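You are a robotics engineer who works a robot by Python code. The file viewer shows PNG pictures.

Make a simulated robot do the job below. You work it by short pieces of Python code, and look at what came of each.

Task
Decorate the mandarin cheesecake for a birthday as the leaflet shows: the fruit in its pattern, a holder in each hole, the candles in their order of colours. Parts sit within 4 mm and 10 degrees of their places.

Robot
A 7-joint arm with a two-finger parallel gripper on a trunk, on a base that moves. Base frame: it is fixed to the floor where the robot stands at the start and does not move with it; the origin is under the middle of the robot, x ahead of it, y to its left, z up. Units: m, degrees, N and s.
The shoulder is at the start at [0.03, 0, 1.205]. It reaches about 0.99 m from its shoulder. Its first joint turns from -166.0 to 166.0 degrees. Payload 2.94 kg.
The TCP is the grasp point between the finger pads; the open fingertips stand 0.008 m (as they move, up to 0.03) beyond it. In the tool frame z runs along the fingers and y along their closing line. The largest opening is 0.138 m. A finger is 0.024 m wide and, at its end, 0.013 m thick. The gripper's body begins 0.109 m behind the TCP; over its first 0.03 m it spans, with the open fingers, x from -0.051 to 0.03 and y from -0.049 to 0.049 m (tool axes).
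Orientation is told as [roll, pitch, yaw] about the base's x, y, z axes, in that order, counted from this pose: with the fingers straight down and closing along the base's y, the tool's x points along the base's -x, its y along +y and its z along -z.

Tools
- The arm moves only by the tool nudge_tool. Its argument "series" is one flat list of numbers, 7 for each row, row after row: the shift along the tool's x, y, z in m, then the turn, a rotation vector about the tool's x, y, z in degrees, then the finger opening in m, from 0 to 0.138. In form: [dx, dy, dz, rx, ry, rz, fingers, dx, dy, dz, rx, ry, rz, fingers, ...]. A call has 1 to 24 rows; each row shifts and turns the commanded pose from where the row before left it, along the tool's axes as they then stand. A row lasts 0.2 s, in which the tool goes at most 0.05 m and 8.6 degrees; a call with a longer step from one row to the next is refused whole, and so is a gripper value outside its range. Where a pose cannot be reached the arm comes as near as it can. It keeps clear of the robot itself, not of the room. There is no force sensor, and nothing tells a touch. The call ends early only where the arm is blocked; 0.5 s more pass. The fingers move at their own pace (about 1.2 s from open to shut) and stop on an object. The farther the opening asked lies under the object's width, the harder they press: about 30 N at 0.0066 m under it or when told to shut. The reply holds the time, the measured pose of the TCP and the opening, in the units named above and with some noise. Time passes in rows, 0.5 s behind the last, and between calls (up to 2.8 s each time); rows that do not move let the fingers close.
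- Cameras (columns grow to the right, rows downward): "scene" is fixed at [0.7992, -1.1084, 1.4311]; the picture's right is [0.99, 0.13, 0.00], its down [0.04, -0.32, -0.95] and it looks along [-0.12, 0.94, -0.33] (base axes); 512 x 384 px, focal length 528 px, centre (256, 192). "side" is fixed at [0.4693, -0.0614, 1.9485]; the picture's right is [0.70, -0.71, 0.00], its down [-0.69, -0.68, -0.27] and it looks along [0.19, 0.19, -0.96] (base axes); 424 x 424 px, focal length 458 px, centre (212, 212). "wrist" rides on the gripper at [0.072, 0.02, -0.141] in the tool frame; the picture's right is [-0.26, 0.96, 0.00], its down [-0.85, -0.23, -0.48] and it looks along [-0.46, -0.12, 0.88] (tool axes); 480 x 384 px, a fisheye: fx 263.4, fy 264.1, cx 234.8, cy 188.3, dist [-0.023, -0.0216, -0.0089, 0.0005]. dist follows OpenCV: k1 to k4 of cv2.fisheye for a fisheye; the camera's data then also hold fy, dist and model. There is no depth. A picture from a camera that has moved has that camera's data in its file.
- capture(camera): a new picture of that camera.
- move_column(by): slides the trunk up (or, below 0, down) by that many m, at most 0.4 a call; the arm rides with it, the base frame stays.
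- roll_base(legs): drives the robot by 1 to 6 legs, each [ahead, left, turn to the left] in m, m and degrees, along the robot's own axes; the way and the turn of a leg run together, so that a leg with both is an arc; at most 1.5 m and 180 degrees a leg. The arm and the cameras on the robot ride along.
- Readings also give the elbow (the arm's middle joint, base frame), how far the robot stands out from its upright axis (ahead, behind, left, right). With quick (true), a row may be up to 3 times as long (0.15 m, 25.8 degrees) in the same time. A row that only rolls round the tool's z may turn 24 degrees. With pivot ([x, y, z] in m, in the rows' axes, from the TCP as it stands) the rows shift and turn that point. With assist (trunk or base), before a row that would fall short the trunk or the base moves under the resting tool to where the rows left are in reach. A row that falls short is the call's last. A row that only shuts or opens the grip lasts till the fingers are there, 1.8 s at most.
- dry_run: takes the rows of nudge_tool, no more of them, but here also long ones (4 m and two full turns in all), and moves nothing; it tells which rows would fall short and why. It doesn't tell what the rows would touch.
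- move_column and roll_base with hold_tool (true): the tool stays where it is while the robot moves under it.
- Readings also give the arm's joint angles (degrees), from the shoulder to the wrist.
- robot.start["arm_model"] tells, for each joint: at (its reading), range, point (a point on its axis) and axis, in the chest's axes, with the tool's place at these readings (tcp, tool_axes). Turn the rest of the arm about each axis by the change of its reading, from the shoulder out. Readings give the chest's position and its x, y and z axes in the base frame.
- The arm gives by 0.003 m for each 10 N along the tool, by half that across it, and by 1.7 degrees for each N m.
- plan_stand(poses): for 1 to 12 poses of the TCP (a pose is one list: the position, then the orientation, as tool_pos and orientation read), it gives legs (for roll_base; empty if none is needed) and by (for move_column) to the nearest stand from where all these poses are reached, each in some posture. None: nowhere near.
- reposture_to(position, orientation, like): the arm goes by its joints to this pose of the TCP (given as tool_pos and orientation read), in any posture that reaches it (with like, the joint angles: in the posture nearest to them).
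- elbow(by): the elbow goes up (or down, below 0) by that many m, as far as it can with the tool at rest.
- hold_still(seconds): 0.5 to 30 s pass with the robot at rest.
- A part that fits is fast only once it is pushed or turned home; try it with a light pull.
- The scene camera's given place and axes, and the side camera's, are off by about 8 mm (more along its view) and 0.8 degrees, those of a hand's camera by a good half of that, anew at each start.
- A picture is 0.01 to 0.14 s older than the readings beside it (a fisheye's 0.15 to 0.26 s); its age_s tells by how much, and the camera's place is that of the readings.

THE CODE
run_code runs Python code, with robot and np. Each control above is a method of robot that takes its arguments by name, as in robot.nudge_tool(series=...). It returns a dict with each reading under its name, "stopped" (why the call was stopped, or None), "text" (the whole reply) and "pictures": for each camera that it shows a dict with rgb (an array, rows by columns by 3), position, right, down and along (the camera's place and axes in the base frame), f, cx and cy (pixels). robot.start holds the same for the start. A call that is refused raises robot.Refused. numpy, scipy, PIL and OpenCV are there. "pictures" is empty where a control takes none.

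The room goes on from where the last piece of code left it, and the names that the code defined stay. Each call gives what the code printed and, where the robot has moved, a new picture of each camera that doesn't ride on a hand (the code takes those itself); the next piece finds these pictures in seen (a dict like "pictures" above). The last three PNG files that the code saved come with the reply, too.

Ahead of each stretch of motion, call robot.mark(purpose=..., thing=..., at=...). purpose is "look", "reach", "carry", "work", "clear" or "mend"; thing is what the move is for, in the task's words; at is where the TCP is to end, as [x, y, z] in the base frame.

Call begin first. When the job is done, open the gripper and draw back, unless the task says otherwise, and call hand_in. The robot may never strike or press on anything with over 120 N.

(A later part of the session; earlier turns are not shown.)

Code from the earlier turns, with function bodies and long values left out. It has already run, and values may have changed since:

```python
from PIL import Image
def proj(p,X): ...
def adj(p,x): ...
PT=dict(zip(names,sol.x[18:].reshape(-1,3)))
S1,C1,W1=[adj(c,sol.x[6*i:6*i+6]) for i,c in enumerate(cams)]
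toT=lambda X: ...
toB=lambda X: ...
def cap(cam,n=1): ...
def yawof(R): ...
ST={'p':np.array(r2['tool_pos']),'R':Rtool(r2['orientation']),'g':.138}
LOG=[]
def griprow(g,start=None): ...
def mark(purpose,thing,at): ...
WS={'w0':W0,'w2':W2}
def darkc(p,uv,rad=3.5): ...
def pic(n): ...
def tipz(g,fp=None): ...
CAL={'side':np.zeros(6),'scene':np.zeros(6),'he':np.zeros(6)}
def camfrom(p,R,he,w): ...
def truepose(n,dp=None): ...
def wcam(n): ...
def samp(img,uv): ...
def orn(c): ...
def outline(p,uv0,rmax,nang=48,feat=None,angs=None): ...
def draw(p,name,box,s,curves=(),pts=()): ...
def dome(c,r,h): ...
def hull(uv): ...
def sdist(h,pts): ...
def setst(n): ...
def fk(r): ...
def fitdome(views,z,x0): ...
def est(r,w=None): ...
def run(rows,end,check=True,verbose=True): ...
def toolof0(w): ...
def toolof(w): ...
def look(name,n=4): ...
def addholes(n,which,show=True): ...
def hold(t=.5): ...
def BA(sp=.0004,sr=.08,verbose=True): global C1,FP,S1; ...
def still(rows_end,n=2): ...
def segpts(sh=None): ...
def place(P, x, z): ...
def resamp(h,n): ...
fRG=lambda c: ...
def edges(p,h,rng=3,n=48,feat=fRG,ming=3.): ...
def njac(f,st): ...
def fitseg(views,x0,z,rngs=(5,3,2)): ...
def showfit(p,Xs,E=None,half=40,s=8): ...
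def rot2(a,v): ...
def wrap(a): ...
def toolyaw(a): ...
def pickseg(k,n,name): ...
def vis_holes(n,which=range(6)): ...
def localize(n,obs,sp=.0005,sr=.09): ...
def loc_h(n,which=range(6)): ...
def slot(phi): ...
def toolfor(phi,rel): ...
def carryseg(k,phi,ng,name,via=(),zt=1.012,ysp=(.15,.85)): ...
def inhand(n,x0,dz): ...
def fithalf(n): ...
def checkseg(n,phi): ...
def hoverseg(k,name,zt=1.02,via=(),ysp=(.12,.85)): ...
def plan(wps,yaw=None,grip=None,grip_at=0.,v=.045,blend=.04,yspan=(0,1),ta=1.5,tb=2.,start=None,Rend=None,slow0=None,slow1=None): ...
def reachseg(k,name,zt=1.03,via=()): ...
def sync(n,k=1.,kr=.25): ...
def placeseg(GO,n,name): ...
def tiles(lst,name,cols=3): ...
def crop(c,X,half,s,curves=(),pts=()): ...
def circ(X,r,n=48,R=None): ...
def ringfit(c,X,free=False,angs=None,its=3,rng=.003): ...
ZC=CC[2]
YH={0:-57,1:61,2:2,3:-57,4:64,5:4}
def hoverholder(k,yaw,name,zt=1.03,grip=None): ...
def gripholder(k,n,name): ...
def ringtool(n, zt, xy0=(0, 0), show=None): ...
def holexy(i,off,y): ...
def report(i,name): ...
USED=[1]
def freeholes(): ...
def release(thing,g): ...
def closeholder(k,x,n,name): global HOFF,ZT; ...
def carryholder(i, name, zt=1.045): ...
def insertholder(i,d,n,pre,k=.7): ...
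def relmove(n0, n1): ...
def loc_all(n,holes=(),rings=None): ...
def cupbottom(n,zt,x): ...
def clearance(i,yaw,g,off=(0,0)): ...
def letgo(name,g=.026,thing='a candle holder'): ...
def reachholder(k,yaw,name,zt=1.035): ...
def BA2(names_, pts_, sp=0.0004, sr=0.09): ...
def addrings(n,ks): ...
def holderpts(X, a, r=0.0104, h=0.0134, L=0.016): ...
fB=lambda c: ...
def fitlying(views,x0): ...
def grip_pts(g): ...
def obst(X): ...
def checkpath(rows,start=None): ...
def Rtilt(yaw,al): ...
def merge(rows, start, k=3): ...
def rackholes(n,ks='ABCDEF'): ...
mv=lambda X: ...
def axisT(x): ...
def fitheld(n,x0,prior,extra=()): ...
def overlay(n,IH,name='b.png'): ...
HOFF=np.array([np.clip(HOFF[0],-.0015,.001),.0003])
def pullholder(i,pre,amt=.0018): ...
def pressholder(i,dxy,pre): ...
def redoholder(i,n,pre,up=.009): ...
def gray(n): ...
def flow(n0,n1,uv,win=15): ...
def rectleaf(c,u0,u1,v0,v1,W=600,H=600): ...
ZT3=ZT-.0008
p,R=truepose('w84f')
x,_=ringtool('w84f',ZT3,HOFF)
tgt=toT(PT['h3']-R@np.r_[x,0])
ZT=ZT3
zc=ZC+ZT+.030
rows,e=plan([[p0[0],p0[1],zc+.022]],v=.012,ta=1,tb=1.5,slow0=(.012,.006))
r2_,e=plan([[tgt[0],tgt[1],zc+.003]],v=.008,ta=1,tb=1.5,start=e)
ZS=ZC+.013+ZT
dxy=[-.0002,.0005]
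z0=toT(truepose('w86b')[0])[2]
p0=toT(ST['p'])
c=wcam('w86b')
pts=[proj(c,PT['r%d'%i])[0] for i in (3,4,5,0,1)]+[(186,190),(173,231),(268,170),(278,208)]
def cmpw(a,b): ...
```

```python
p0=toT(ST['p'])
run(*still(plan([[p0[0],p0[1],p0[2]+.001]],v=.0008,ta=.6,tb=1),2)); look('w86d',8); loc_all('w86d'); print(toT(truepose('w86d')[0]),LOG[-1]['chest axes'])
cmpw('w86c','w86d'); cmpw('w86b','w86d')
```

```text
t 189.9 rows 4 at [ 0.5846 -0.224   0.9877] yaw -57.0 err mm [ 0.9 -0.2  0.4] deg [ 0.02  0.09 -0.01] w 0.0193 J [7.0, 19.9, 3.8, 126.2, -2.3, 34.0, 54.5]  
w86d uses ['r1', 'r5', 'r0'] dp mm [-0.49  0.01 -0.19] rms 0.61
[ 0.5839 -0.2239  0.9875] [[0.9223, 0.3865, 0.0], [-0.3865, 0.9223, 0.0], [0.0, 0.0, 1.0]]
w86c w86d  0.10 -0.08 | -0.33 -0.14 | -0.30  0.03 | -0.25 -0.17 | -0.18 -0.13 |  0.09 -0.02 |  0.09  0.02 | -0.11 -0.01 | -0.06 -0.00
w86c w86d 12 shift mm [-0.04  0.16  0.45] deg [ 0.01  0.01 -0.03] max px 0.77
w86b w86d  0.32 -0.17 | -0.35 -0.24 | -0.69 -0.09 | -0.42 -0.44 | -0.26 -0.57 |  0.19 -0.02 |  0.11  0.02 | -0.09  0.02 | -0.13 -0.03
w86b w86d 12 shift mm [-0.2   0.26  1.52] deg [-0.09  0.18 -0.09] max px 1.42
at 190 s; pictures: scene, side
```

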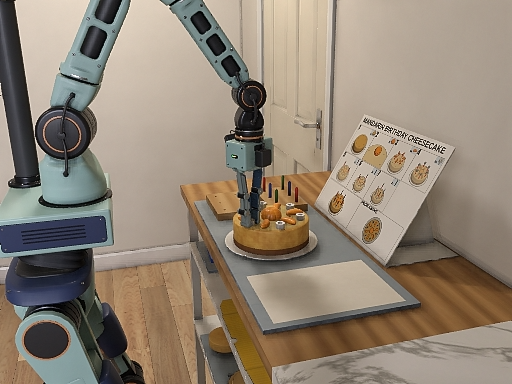

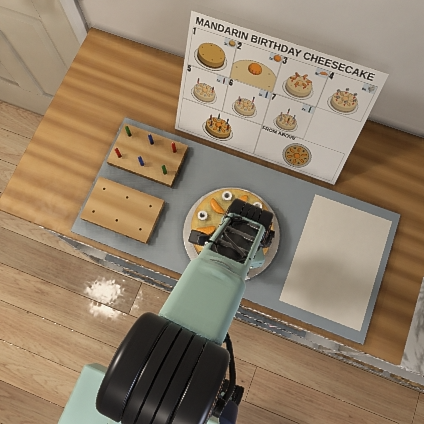

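```python
p0=toT(ST['p'])
run(*still(plan([[p0[0],p0[1],p0[2]+.0015]],v=.001,ta=.6,tb=1),2)); look('w86e',8); loc_all('w86e'); print(toT(truepose('w86e')[0]),LOG[-1]['chest axes'])
cmpw('w86d','w86e'); cmpw('w86b','w86e'); d=report(3,'w86e')
```

```text
t 191.0 rows 5 at [ 0.5847 -0.2237  0.9897] yaw -57.0 err mm [0.9 0.1 0.9] deg [ 0.04  0.14 -0.05] w 0.0193 J [7.0, 19.7, 3.8, 126.2, -2.2, 34.3, 54.5]  
w86e uses ['r1', 'r5', 'r0'] dp mm [-0.43 -0.06  0.1 ] rms 0.61
[ 0.5841 -0.2239  0.9895] [[0.9223, 0.3865, -0.0001], [-0.3865, 0.9223, 0.0], [0.0001, 0.0, 1.0]]
w86d w86e -0.05  0.00 | -0.28 -0.21 | -1.42 -0.24 | -1.31 -1.14 | -1.18 -1.41 | -0.07  0.03 |  0.03  0.03 |  0.02 -0.00 |  0.01 -0.01
w86d w86e 12 shift mm [ 0.11 -0.26  1.85] deg [ 0.   -0.03  0.03] max px 1.50
w86b w86e  0.27 -0.17 | -0.63 -0.45 | -2.12 -0.32 | -1.75 -1.57 | -1.43 -1.97 |  0.12  0.02 |  0.14  0.05 | -0.09  0.02 | -0.13 -0.04
w86b w86e 12 shift mm [-0.17  0.07  3.89] deg [-0.16  0.25 -0.03] max px 2.52
w86e ring in tool mm [0.08 0.11] radii [10.62  5.65] rms 0.20
spike tip to hole mm [ 0.06 -0.4  13.32] tilt [-0.17  0.05]
at 191 s; pictures: scene, side, b.png, a.png
```

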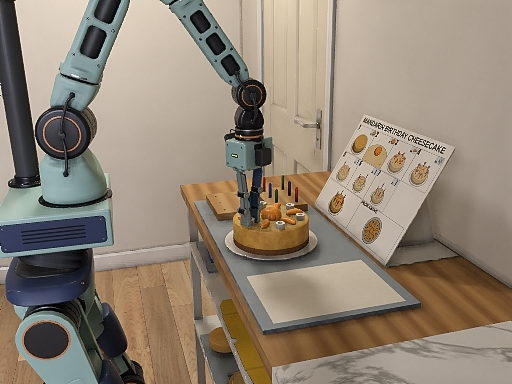

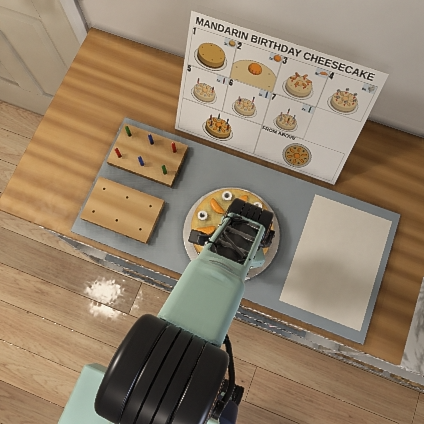

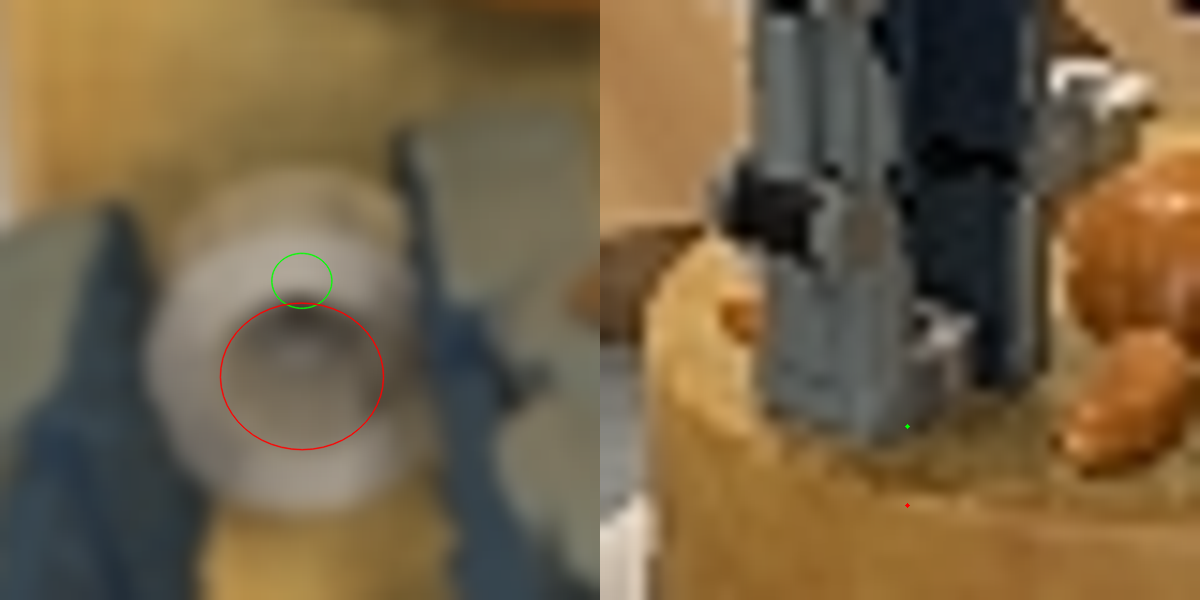

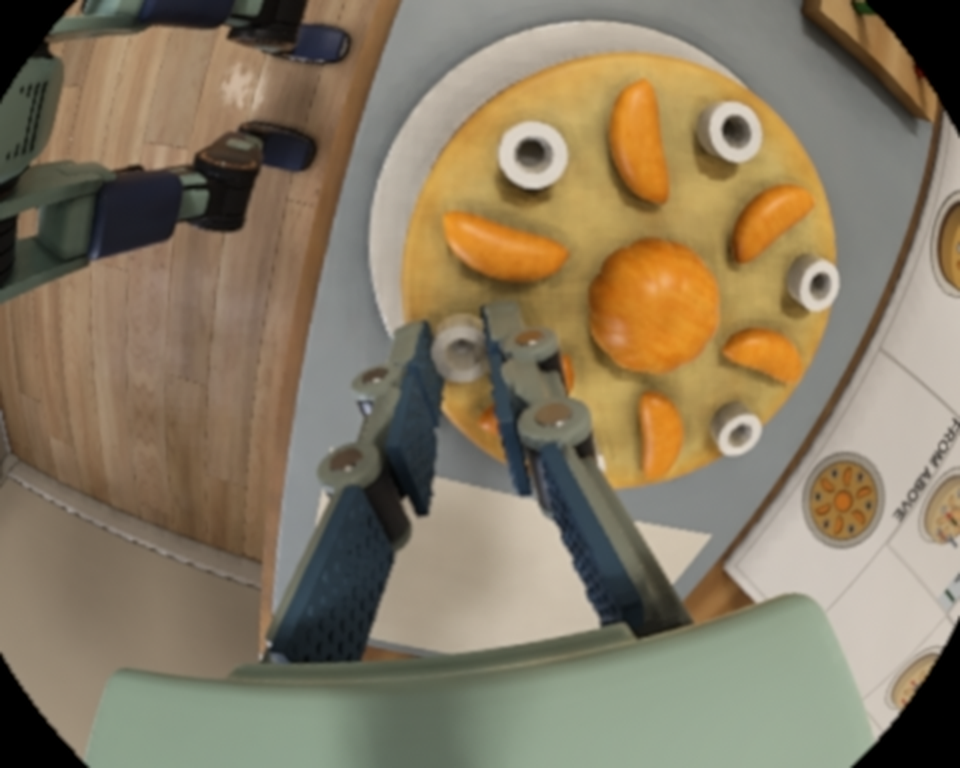

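```python
USED.remove(3); p0=toT(ST['p']); mark('mend','a candle holder',[p0[0],p0[1],ZS]); zc=ZC+ZT+.030
rows,e=plan([[p0[0],p0[1],zc+.016]],v=.012,ta=1,tb=1.5,slow0=(.010,.007)); r2_,e=plan([[p0[0],p0[1],zc-.005]],v=.006,ta=1,tb=1,start=e)
run(*still((rows+r2_,e),2)); look('w87a'); loc_all('w87a'); d=report(3,'w87a'); print(LOG[-1]['chest axes'])
```

```text
t 193.5 rows 12 at [ 0.584  -0.2231  0.9983] yaw -57.0 err mm [0.3 0.7 0.4] deg [0.02 0.09 0.02] w 0.0193 J [6.8, 18.4, 3.7, 126.0, -2.0, 35.7, 54.3]  
w87a uses ['r1', 'r5', 'r0'] dp mm [ 0.07 -0.53  0.05] rms 0.47
w87a ring in tool mm [0.09 0.12] radii [10.63  5.64] rms 0.20
spike tip to hole mm [ 0.59 -0.73  4.57] tilt [-0.13  0.  ]
[[0.9223, 0.3865, 0.0], [-0.3865, 0.9223, 0.0], [0.0, 0.0, 1.0]]
at 194 s; pictures: scene, side, b.png, a.png
```

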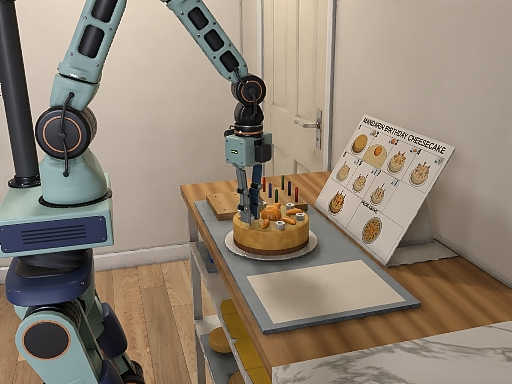

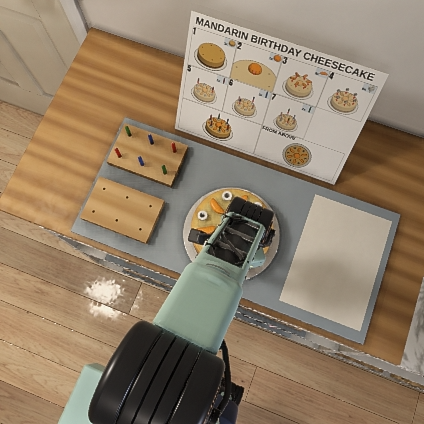

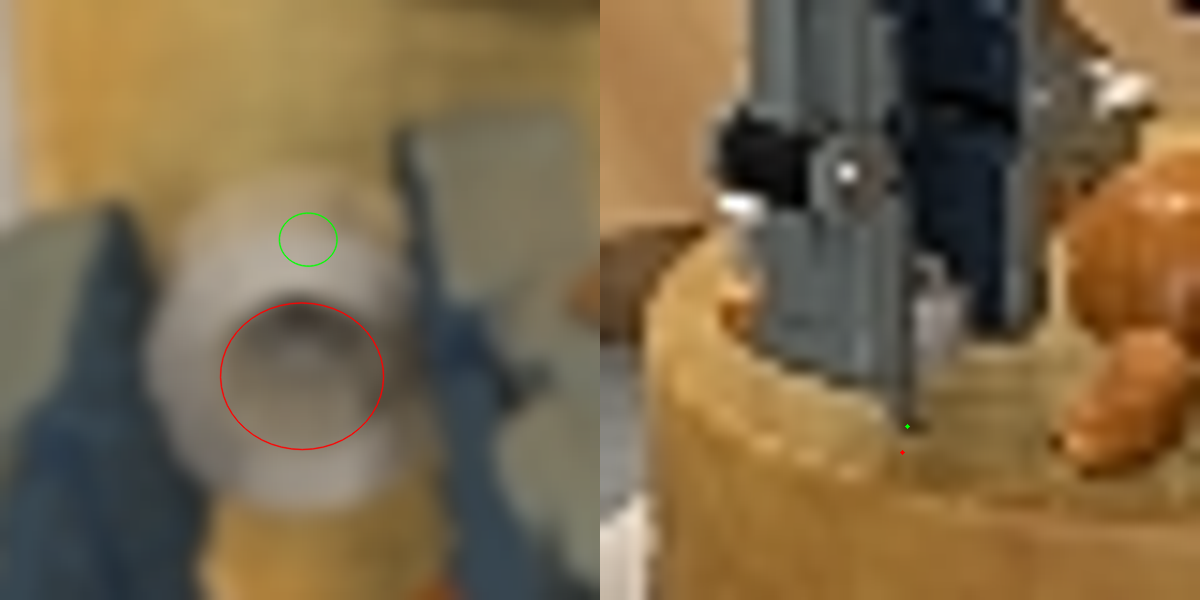

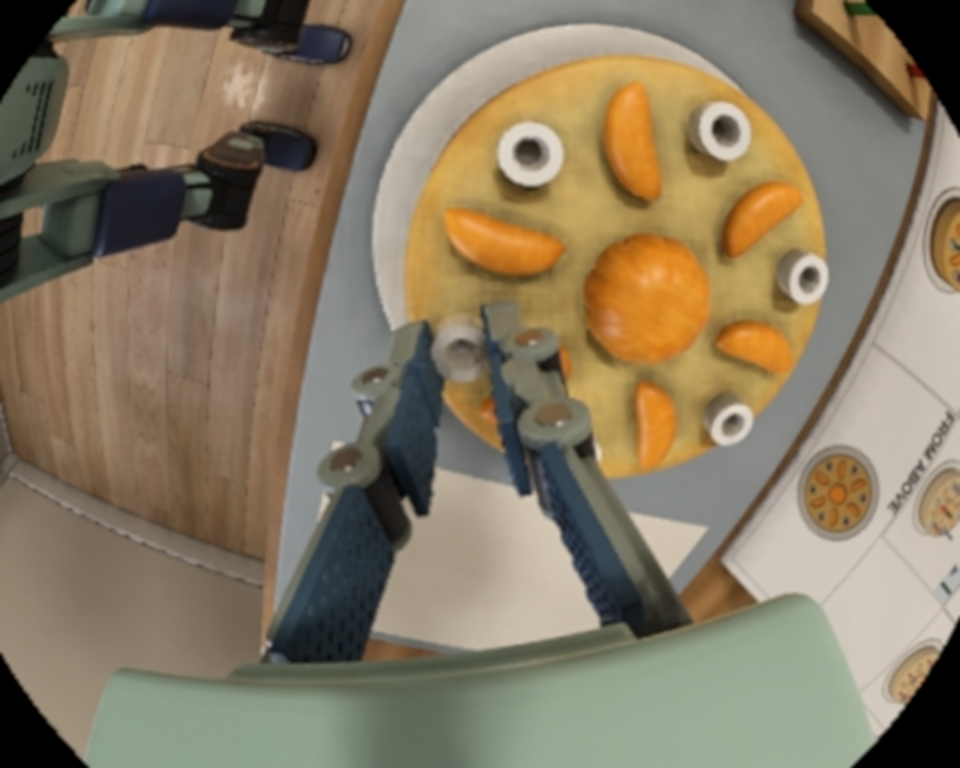

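```python
p0=toT(ST['p']); dxy=[.00035,-.00035]; q=[p0[0]+dxy[0],p0[1]+dxy[1]]
mark('work','a candle holder',[q[0],q[1],ZS])
rows,e=still(plan([[q[0],q[1],ZS-.0055]],yaw=YH[3],v=.0045,ta=1,tb=1),2); r2_,e=still(plan([[q[0],q[1],ZS-.0016]],v=.002,ta=1,tb=1.5,start=e),1)
run(rows+r2_,e); look('w87b',8); loc_all('w87b'); print(toT(truepose('w87b')[0]),LOG[-1]['chest axes']); cmpw('w86b','w87b'); d=report(3,'w87b'); USED.append(3)
```

```text
t 195.8 rows 11 at [ 0.584  -0.2248  0.9876] yaw -57.0 err mm [-0.1 -0.7  3.3] deg [ 0.   -0.05 -0.03] w 0.0193 J [6.6, 20.1, 3.4, 126.3, -2.1, 33.6, 54.4]  
w87b uses ['r1', 'r5', 'r0'] dp mm [-0.18  0.41 -0.44] rms 0.62
[ 0.5836 -0.224   0.9866] [[0.9223, 0.3865, 0.0007], [-0.3865, 0.9223, 0.0], [-0.0006, -0.0003, 1.0]]
w86b w87b  0.15 -0.15 |  0.02 -0.06 |  0.28 -0.05 |  0.38  0.08 |  0.20  0.23 |  0.03  0.01 |  0.05 -0.01 | -0.00  0.01 | -0.09  0.02
w86b w87b 12 shift mm [-0.15  0.09  0.32] deg [-0.14  0.17 -0.04] max px 0.59
w87b ring in tool mm [0.09 0.14] radii [10.6   5.67] rms 0.24
spike tip to hole mm [ 0.38 -0.35 16.23] tilt [-0.05 -0.02]
at 196 s; pictures: scene, side, b.png, a.png
```

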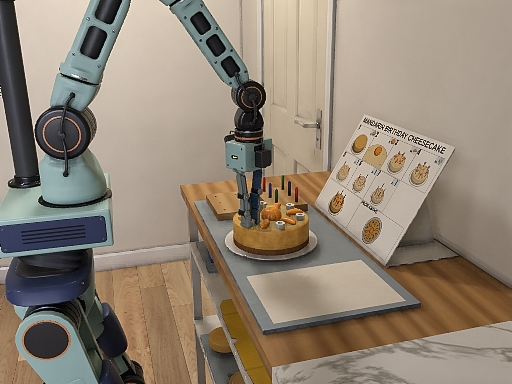

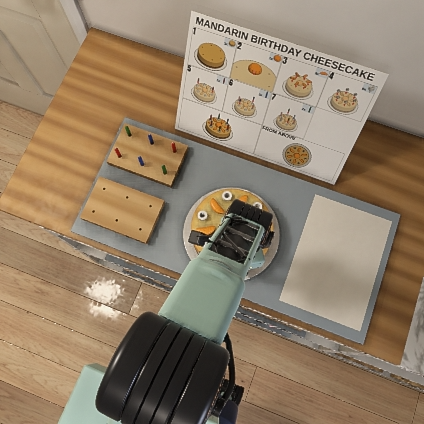

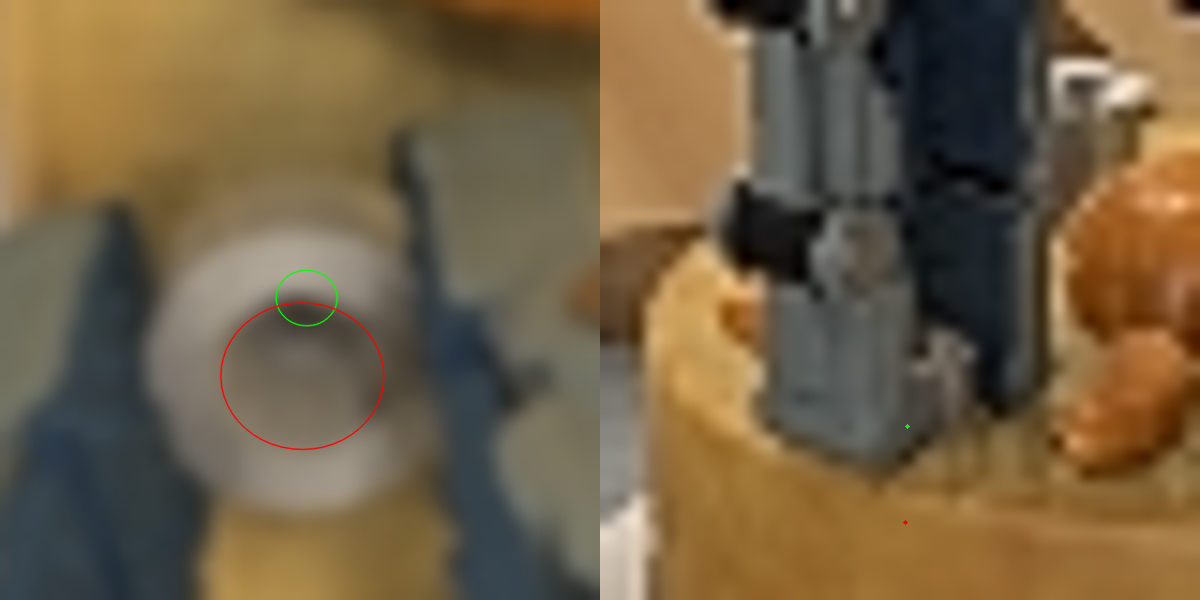

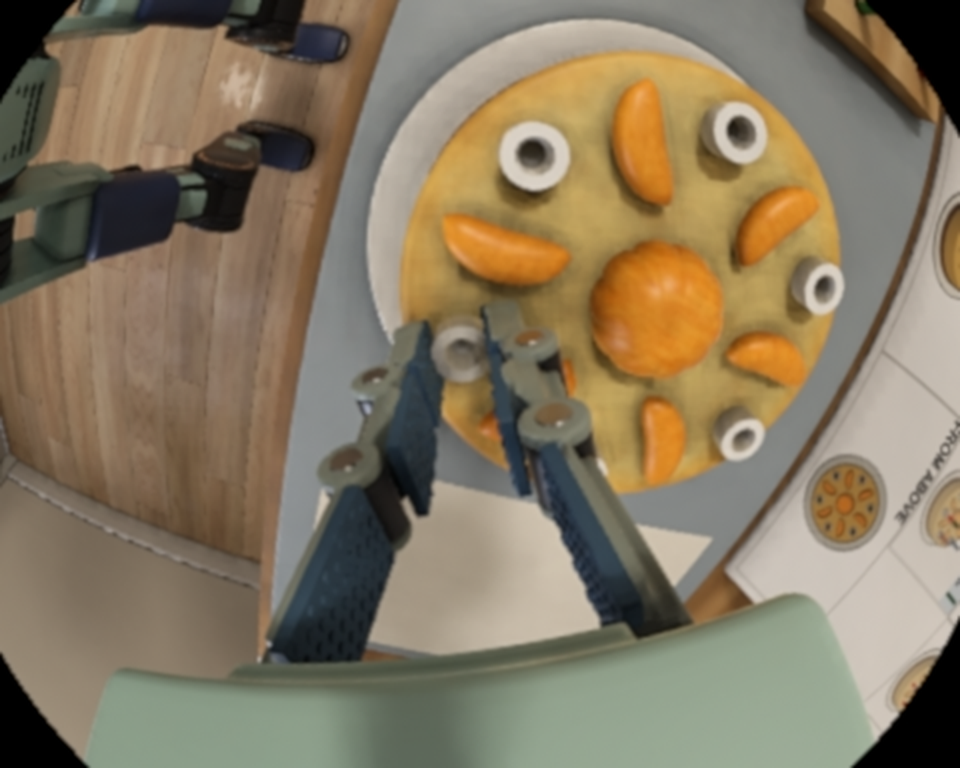

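```python
p0=toT(ST['p']); mark('clear','a candle holder',[p0[0],p0[1],p0[2]+.04])
rows,e=plan([[p0[0],p0[1],p0[2]+.0012]],v=.001,ta=.6,tb=1); r2_,e=griprow(.026,e); run(rows+r2_,e)
look('w88',8); loc_all('w88'); print(toT(truepose('w88')[0]),LOG[-1]['chest axes']); relmove('w87b','w88')
c=wcam('w88'); q=ringfit(c,PT['r3'],True); print(toT(q[0]).round(4),q[1:])
# candles in the stored views
CN=['cr0','cb0','cg0','cr1','cb1','cg1']
def candviews():
    out=[]
    for n in WS:
        try: c=wcam(n)
        except Exception: continue
        uv=proj(c,np.array([PT[k] for k in CN])); d=[np.linalg.norm(PT[k]-c['position']) for k in CN]
        ok=[(10<u<470 and 10<v<290 and np.hypot(u-235,v-188)<245) for u,v in uv]
        if any(ok): out.append(n); print(n,[(k,int(u),int(v),round(x,2)) for k,(u,v),x,o in zip(CN,uv,d,ok) if o])
    return out
cv=candviews()
```

```text
t 196.7 rows 3 at [ 0.5843 -0.2247  0.9871] yaw -57.0 err mm [ 0.3 -0.6  1.6] deg [ 0.01  0.02 -0.03] w 0.0264 J [6.6, 20.2, 3.4, 126.3, -2.1, 33.6, 54.4]  
w88 uses ['r1', 'r5', 'r0'] dp mm [0.32 0.59 0.1 ] rms 0.52
[ 0.5846 -0.2236  0.9867] [[0.9223, 0.3865, 0.0002], [-0.3865, 0.9223, 0.0001], [-0.0002, -0.0001, 1.0]]
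w87b w88 12 shift mm [0.79 0.53 0.26] deg [ 0.06 -0.12 -0.04] max px 1.80
[ 0.5831 -0.2247  0.9678] (np.float64(0.010607272671878942), np.float64(0.005840110833044529), np.float64(0.34544389102960366), 80)
w0 [('cr0', 349, 251, np.float64(0.55)), ('cb0', 374, 235, np.float64(0.55)), ('cg0', 397, 218, np.float64(0.56)), ('cr1', 389, 198, np.float64(0.51)), ('cb1', 364, 216, np.float64(0.51)), ('cg1', 338, 234, np.float64(0.51))]
w2 [('cr0', 290, 222, np.float64(0.46)), ('cb0', 323, 214, np.float64(0.46)), ('cg0', 354, 205, np.float64(0.48)), ('cr1', 352, 175, np.float64(0.45)), ('cb1', 319, 184, np.float64(0.43)), ('cg1', 284, 193, np.float64(0.43))]
w6 [('cr0', 426, 233, np.float64(0.34)), ('cb0', 457, 218, np.float64(0.37)), ('cb1', 465, 177, np.float64(0.34)), ('cg1', 434, 189, np.float64(0.3))]
w7 [('cr0', 426, 234, np.float64(0.34)), ('cb0', 458, 220, np.float64(0.37)), ('cb1', 466, 179, np.float64(0.34)), ('cg1', 435, 190, np.float64(0.3))]
w8 [('cr0', 432, 239, np.float64(0.33)), ('cb0', 463, 224, np.float64(0.36)), ('cg1', 441, 195, np.float64(0.29))]
w9 [('cg1', 421, 277, np.float64(0.31))]
w11 [('cg1', 295, 289, np.float64(0.29))]
w13 [('cr0', 311, 273, np.float64(0.21)), ('cb1', 395, 271, np.float64(0.25)), ('cg1', 381, 231, np.float64(0.2))]
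w14 [('cg1', 398, 255, np.float64(0.18))]
w15 [('cr0', 55, 251, np.float64(0.33)), ('cb0', 64, 284, np.float64(0.37)), ('cg1', 100, 267, np.float64(0.3))]
w16 [('cr0', 48, 251, np.float64(0.32)), ('cb0', 57, 284, np.float64(0.36)), ('cg1', 93, 268, np.float64(0.29))]
w19 [('cr0', 433, 201, np.float64(0.3)), ('cb0', 466, 189, np.float64(0.34)), ('cg1', 441, 148, np.float64(0.27))]
w20 [('cr0', 437, 205, np.float64(0.3)), ('cb0', 469, 192, np.float64(0.33)), ('cg1', 445, 150, np.float64(0.27))]
w27 [('cr0', 417, 273, np.float64(0.38)), ('cb0', 447, 259, np.float64(0.41)), ('cb1', 458, 225, np.float64(0.37)), ('cg1', 427, 239, np.float64(0.33))]
w28 [('cr0', 416, 279, np.float64(0.37)), ('cb0', 447, 265, np.float64(0.4)), ('cb1', 459, 231, np.float64(0.37)), ('cg1', 428, 245, np.float64(0.33))]
w33 [('cg1', 117, 285, np.float64(0.26))]
w36 [('cr0', 117, 287, np.float64(0.26)), ('cg1', 150, 258, np.float64(0.21))]
w37 [('cg1', 142, 272, np.float64(0.2))]
w38 [('cg1', 142, 272, np.float64(0.2))]
w39 [('cg1', 146, 266, np.float64(0.21))]
w40 [('cr0', 120, 281, np.float64(0.26)), ('cb1', 207, 288, np.float64(0.24)), ('cg1', 153, 251, np.float64(0.22))]
w46 [('cr0', 38, 277, np.float64(0.29)), ('cg1', 52, 253, np.float64(0.24))]
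w47 [('cr0', 37, 277, np.float64(0.29)), ('cg1', 51, 253, np.float64(0.24))]
w51 [('cr1', 331, 283, np.float64(0.21))]
w52 [('cr1', 331, 283, np.float64(0.22))]
w53 [('cr0', 454, 221, np.float64(0.39)), ('cg1', 463, 181, np.float64(0.35))]
w54a [('cr0', 458, 226, np.float64(0.38)), ('cg1', 468, 186, np.float64(0.35))]
w54b [('cr0', 463, 230, np.float64(0.38))]
w54c [('cr0', 463, 230, np.float64(0.38))]
w55 [('cr0', 463, 230, np.float64(0.38))]
w58 [('cr0', 367, 256, np.float64(0.32)), ('cb0', 408, 244, np.float64(0.34)), ('cg0', 440, 232, np.float64(0.38)), ('cr1', 451, 192, np.float64(0.34)), ('cb1', 418, 202, np.float64(0.31)), ('cg1', 373, 213, np.float64(0.28))]
w59a [('cr0', 354, 275, np.float64(0.32)), ('cb0', 396, 266, np.float64(0.34)), ('cg0', 429, 257, np.float64(0.38)), ('cr1', 444, 220, np.float64(0.35)), ('cb1', 411, 227, np.float64(0.31)), ('cg1', 367, 233, np.float64(0.27))]
w59b [('cr0', 357, 282, np.float64(0.31)), ('cb0', 400, 273, np.float64(0.33)), ('cg0', 433, 262, np.float64(0.37)), ('cr1', 449, 225, np.float64(0.34)), ('cb1', 416, 233, np.float64(0.3)), ('cg1', 371, 241, np.float64(0.27))]
w59c [('cr0', 356, 282, np.float64(0.31)), ('cb0', 399, 273, np.float64(0.33)), ('cg0', 432, 263, np.float64(0.37)), ('cr1', 448, 225, np.float64(0.34)), ('cb1', 415, 233, np.float64(0.3)), ('cg1', 369, 241, np.float64(0.27))]
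w59d [('cr0', 357, 281, np.float64(0.31)), ('cb0', 399, 272, np.float64(0.33)), ('cg0', 432, 262, np.float64(0.37)), ('cr1', 448, 225, np.float64(0.34)), ('cb1', 415, 232, np.float64(0.3)), ('cg1', 370, 240, np.float64(0.27))]
w60a [('cr0', 354, 275, np.float64(0.32)), ('cb0', 396, 266, np.float64(0.34)), ('cg0', 429, 257, np.float64(0.38)), ('cr1', 444, 220, np.float64(0.35)), ('cb1', 411, 227, np.float64(0.31)), ('cg1', 367, 234, np.float64(0.27))]
w60b [('cr0', 358, 282, np.float64(0.31)), ('cb0', 400, 273, np.float64(0.33)), ('cg0', 433, 263, np.float64(0.37)), ('cr1', 449, 225, np.float64(0.34)), ('cb1', 416, 233, np.float64(0.3)), ('cg1', 371, 241, np.float64(0.27))]
w60c [('cr0', 357, 282, np.float64(0.31)), ('cb0', 400, 273, np.float64(0.33)), ('cg0', 433, 263, np.float64(0.37)), ('cr1', 449, 225, np.float64(0.34)), ('cb1', 416, 233, np.float64(0.3)), ('cg1', 371, 241, np.float64(0.27))]
w61 [('cr0', 358, 282, np.float64(0.31)), ('cb0', 400, 272, np.float64(0.33)), ('cg0', 433, 262, np.float64(0.37)), ('cr1', 449, 225, np.float64(0.34)), ('cb1', 416, 232, np.float64(0.3)), ('cg1', 371, 240, np.float64(0.27))]
w62 [('cg0', 408, 249, np.float64(0.23)), ('cr1', 356, 237, np.float64(0.19))]
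w63 [('cg0', 408, 249, np.float64(0.23)), ('cr1', 356, 236, np.float64(0.19))]
w64 [('cr0', 387, 14, np.float64(0.24))]
w65a [('cr0', 392, 14, np.float64(0.23))]
w65b [('cr0', 401, 14, np.float64(0.22))]
w65c [('cr0', 401, 14, np.float64(0.22))]
w66 [('cr0', 401, 14, np.float64(0.22))]
w67 [('cr1', 462, 140, np.float64(0.23)), ('cb1', 443, 198, np.float64(0.2)), ('cg1', 403, 275, np.float64(0.17))]
w68 [('cb1', 453, 196, np.float64(0.18)), ('cg1', 412, 279, np.float64(0.16))]
w69 [('cb1', 454, 194, np.float64(0.18)), ('cg1', 413, 277, np.float64(0.16))]
w70 [('cr1', 465, 138, np.float64(0.23)), ('cb1', 446, 198, np.float64(0.19)), ('cg1', 406, 277, np.float64(0.17))]
w71 [('cr0', 349, 192, np.float64(0.37)), ('cb0', 387, 180, np.float64(0.35)), ('cg0', 428, 164, np.float64(0.34)), ('cr1', 424, 159, np.float64(0.28)), ('cb1', 376, 177, np.float64(0.29)), ('cg1', 329, 193, np.float64(0.31))]
w72 [('cr0', 351, 195, np.float64(0.36)), ('cb0', 390, 184, np.float64(0.34)), ('cg0', 431, 168, np.float64(0.34)), ('cr1', 428, 164, np.float64(0.28)), ('cb1', 379, 182, np.float64(0.29)), ('cg1', 331, 198, np.float64(0.31))]
w73 [('cr0', 352, 198, np.float64(0.36)), ('cb0', 391, 187, np.float64(0.34)), ('cg0', 432, 171, np.float64(0.34)), ('cr1', 430, 167, np.float64(0.28)), ('cb1', 381, 185, np.float64(0.28)), ('cg1', 332, 201, np.float64(0.3))]
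w74 [('cr0', 352, 201, np.float64(0.36)), ('cb0', 391, 190, np.float64(0.34)), ('cg0', 432, 174, np.float64(0.34)), ('cr1', 430, 171, np.float64(0.28)), ('cb1', 381, 188, np.float64(0.29)), ('cg1', 332, 204, np.float64(0.31))]
w75 [('cr0', 351, 202, np.float64(0.36)), ('cb0', 391, 191, np.float64(0.34)), ('cg0', 432, 176, np.float64(0.34)), ('cr1', 430, 173, np.float64(0.28)), ('cb1', 381, 190, np.float64(0.28)), ('cg1', 332, 206, np.float64(0.3))]
w76 [('cr0', 440, 254, np.float64(0.28)), ('cb1', 445, 183, np.float64(0.22)), ('cg1', 406, 247, np.float64(0.23))]
w77 [('cr0', 440, 255, np.float64(0.28)), ('cb1', 446, 185, np.float64(0.22)), ('cg1', 406, 248, np.float64(0.23))]
at 197 s; pictures: scene, side
```

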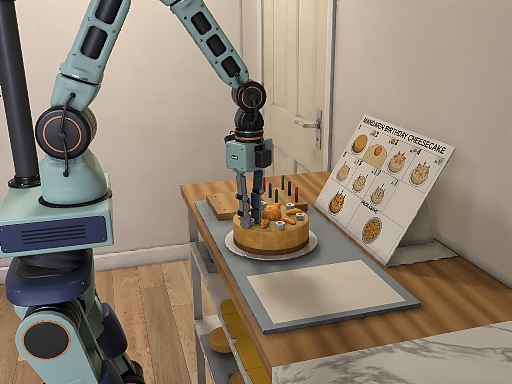

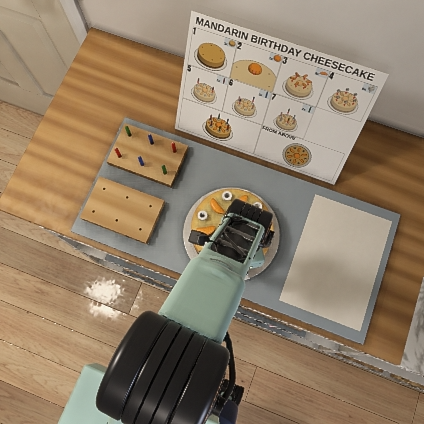

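```python
def candcurves(c,k,zt=.956,zb=.9097,r=.004):
    X=toT(PT[k]); return [(proj(c,circ(toB([X[0],X[1],zt]),r)),(0,255,255)),(proj(c,circ(toB([X[0],X[1],zb]),r)),(0,255,255))]
def cc(n,k,half=36,s=6,ov=True):
    c=wcam(n) if isinstance(n,str) else n; X=toT(PT[k]); return crop(c,toB([X[0],X[1],.936]),half,s,candcurves(c,k) if ov else [])
tiles([cc(n,k) for n,k in [('w13','cr0'),('w14','cg1'),('w62','cr1'),('w62','cg0'),('w68','cg1'),('w68','cb1'),('w51','cr1'),('w66','cr0'),('w76','cr0'),('w58','cr0'),('w58','cb0'),('w37','cg1')]],'a.png',4)
Image.fromarray(draw(C1,None,(250,165,320,215),16)).save('b.png')
Cn=adj(cap('scene',16),CAL['scene']); Sn=adj(cap('side',16),CAL['side'])
Image.fromarray(draw(Sn,None,(100,115,195,195),12,sum([candcurves(Sn,k) for k in CN],[]))).save('c.png')
```

```text
at 197 s; pictures: a.png, b.png, c.png
```

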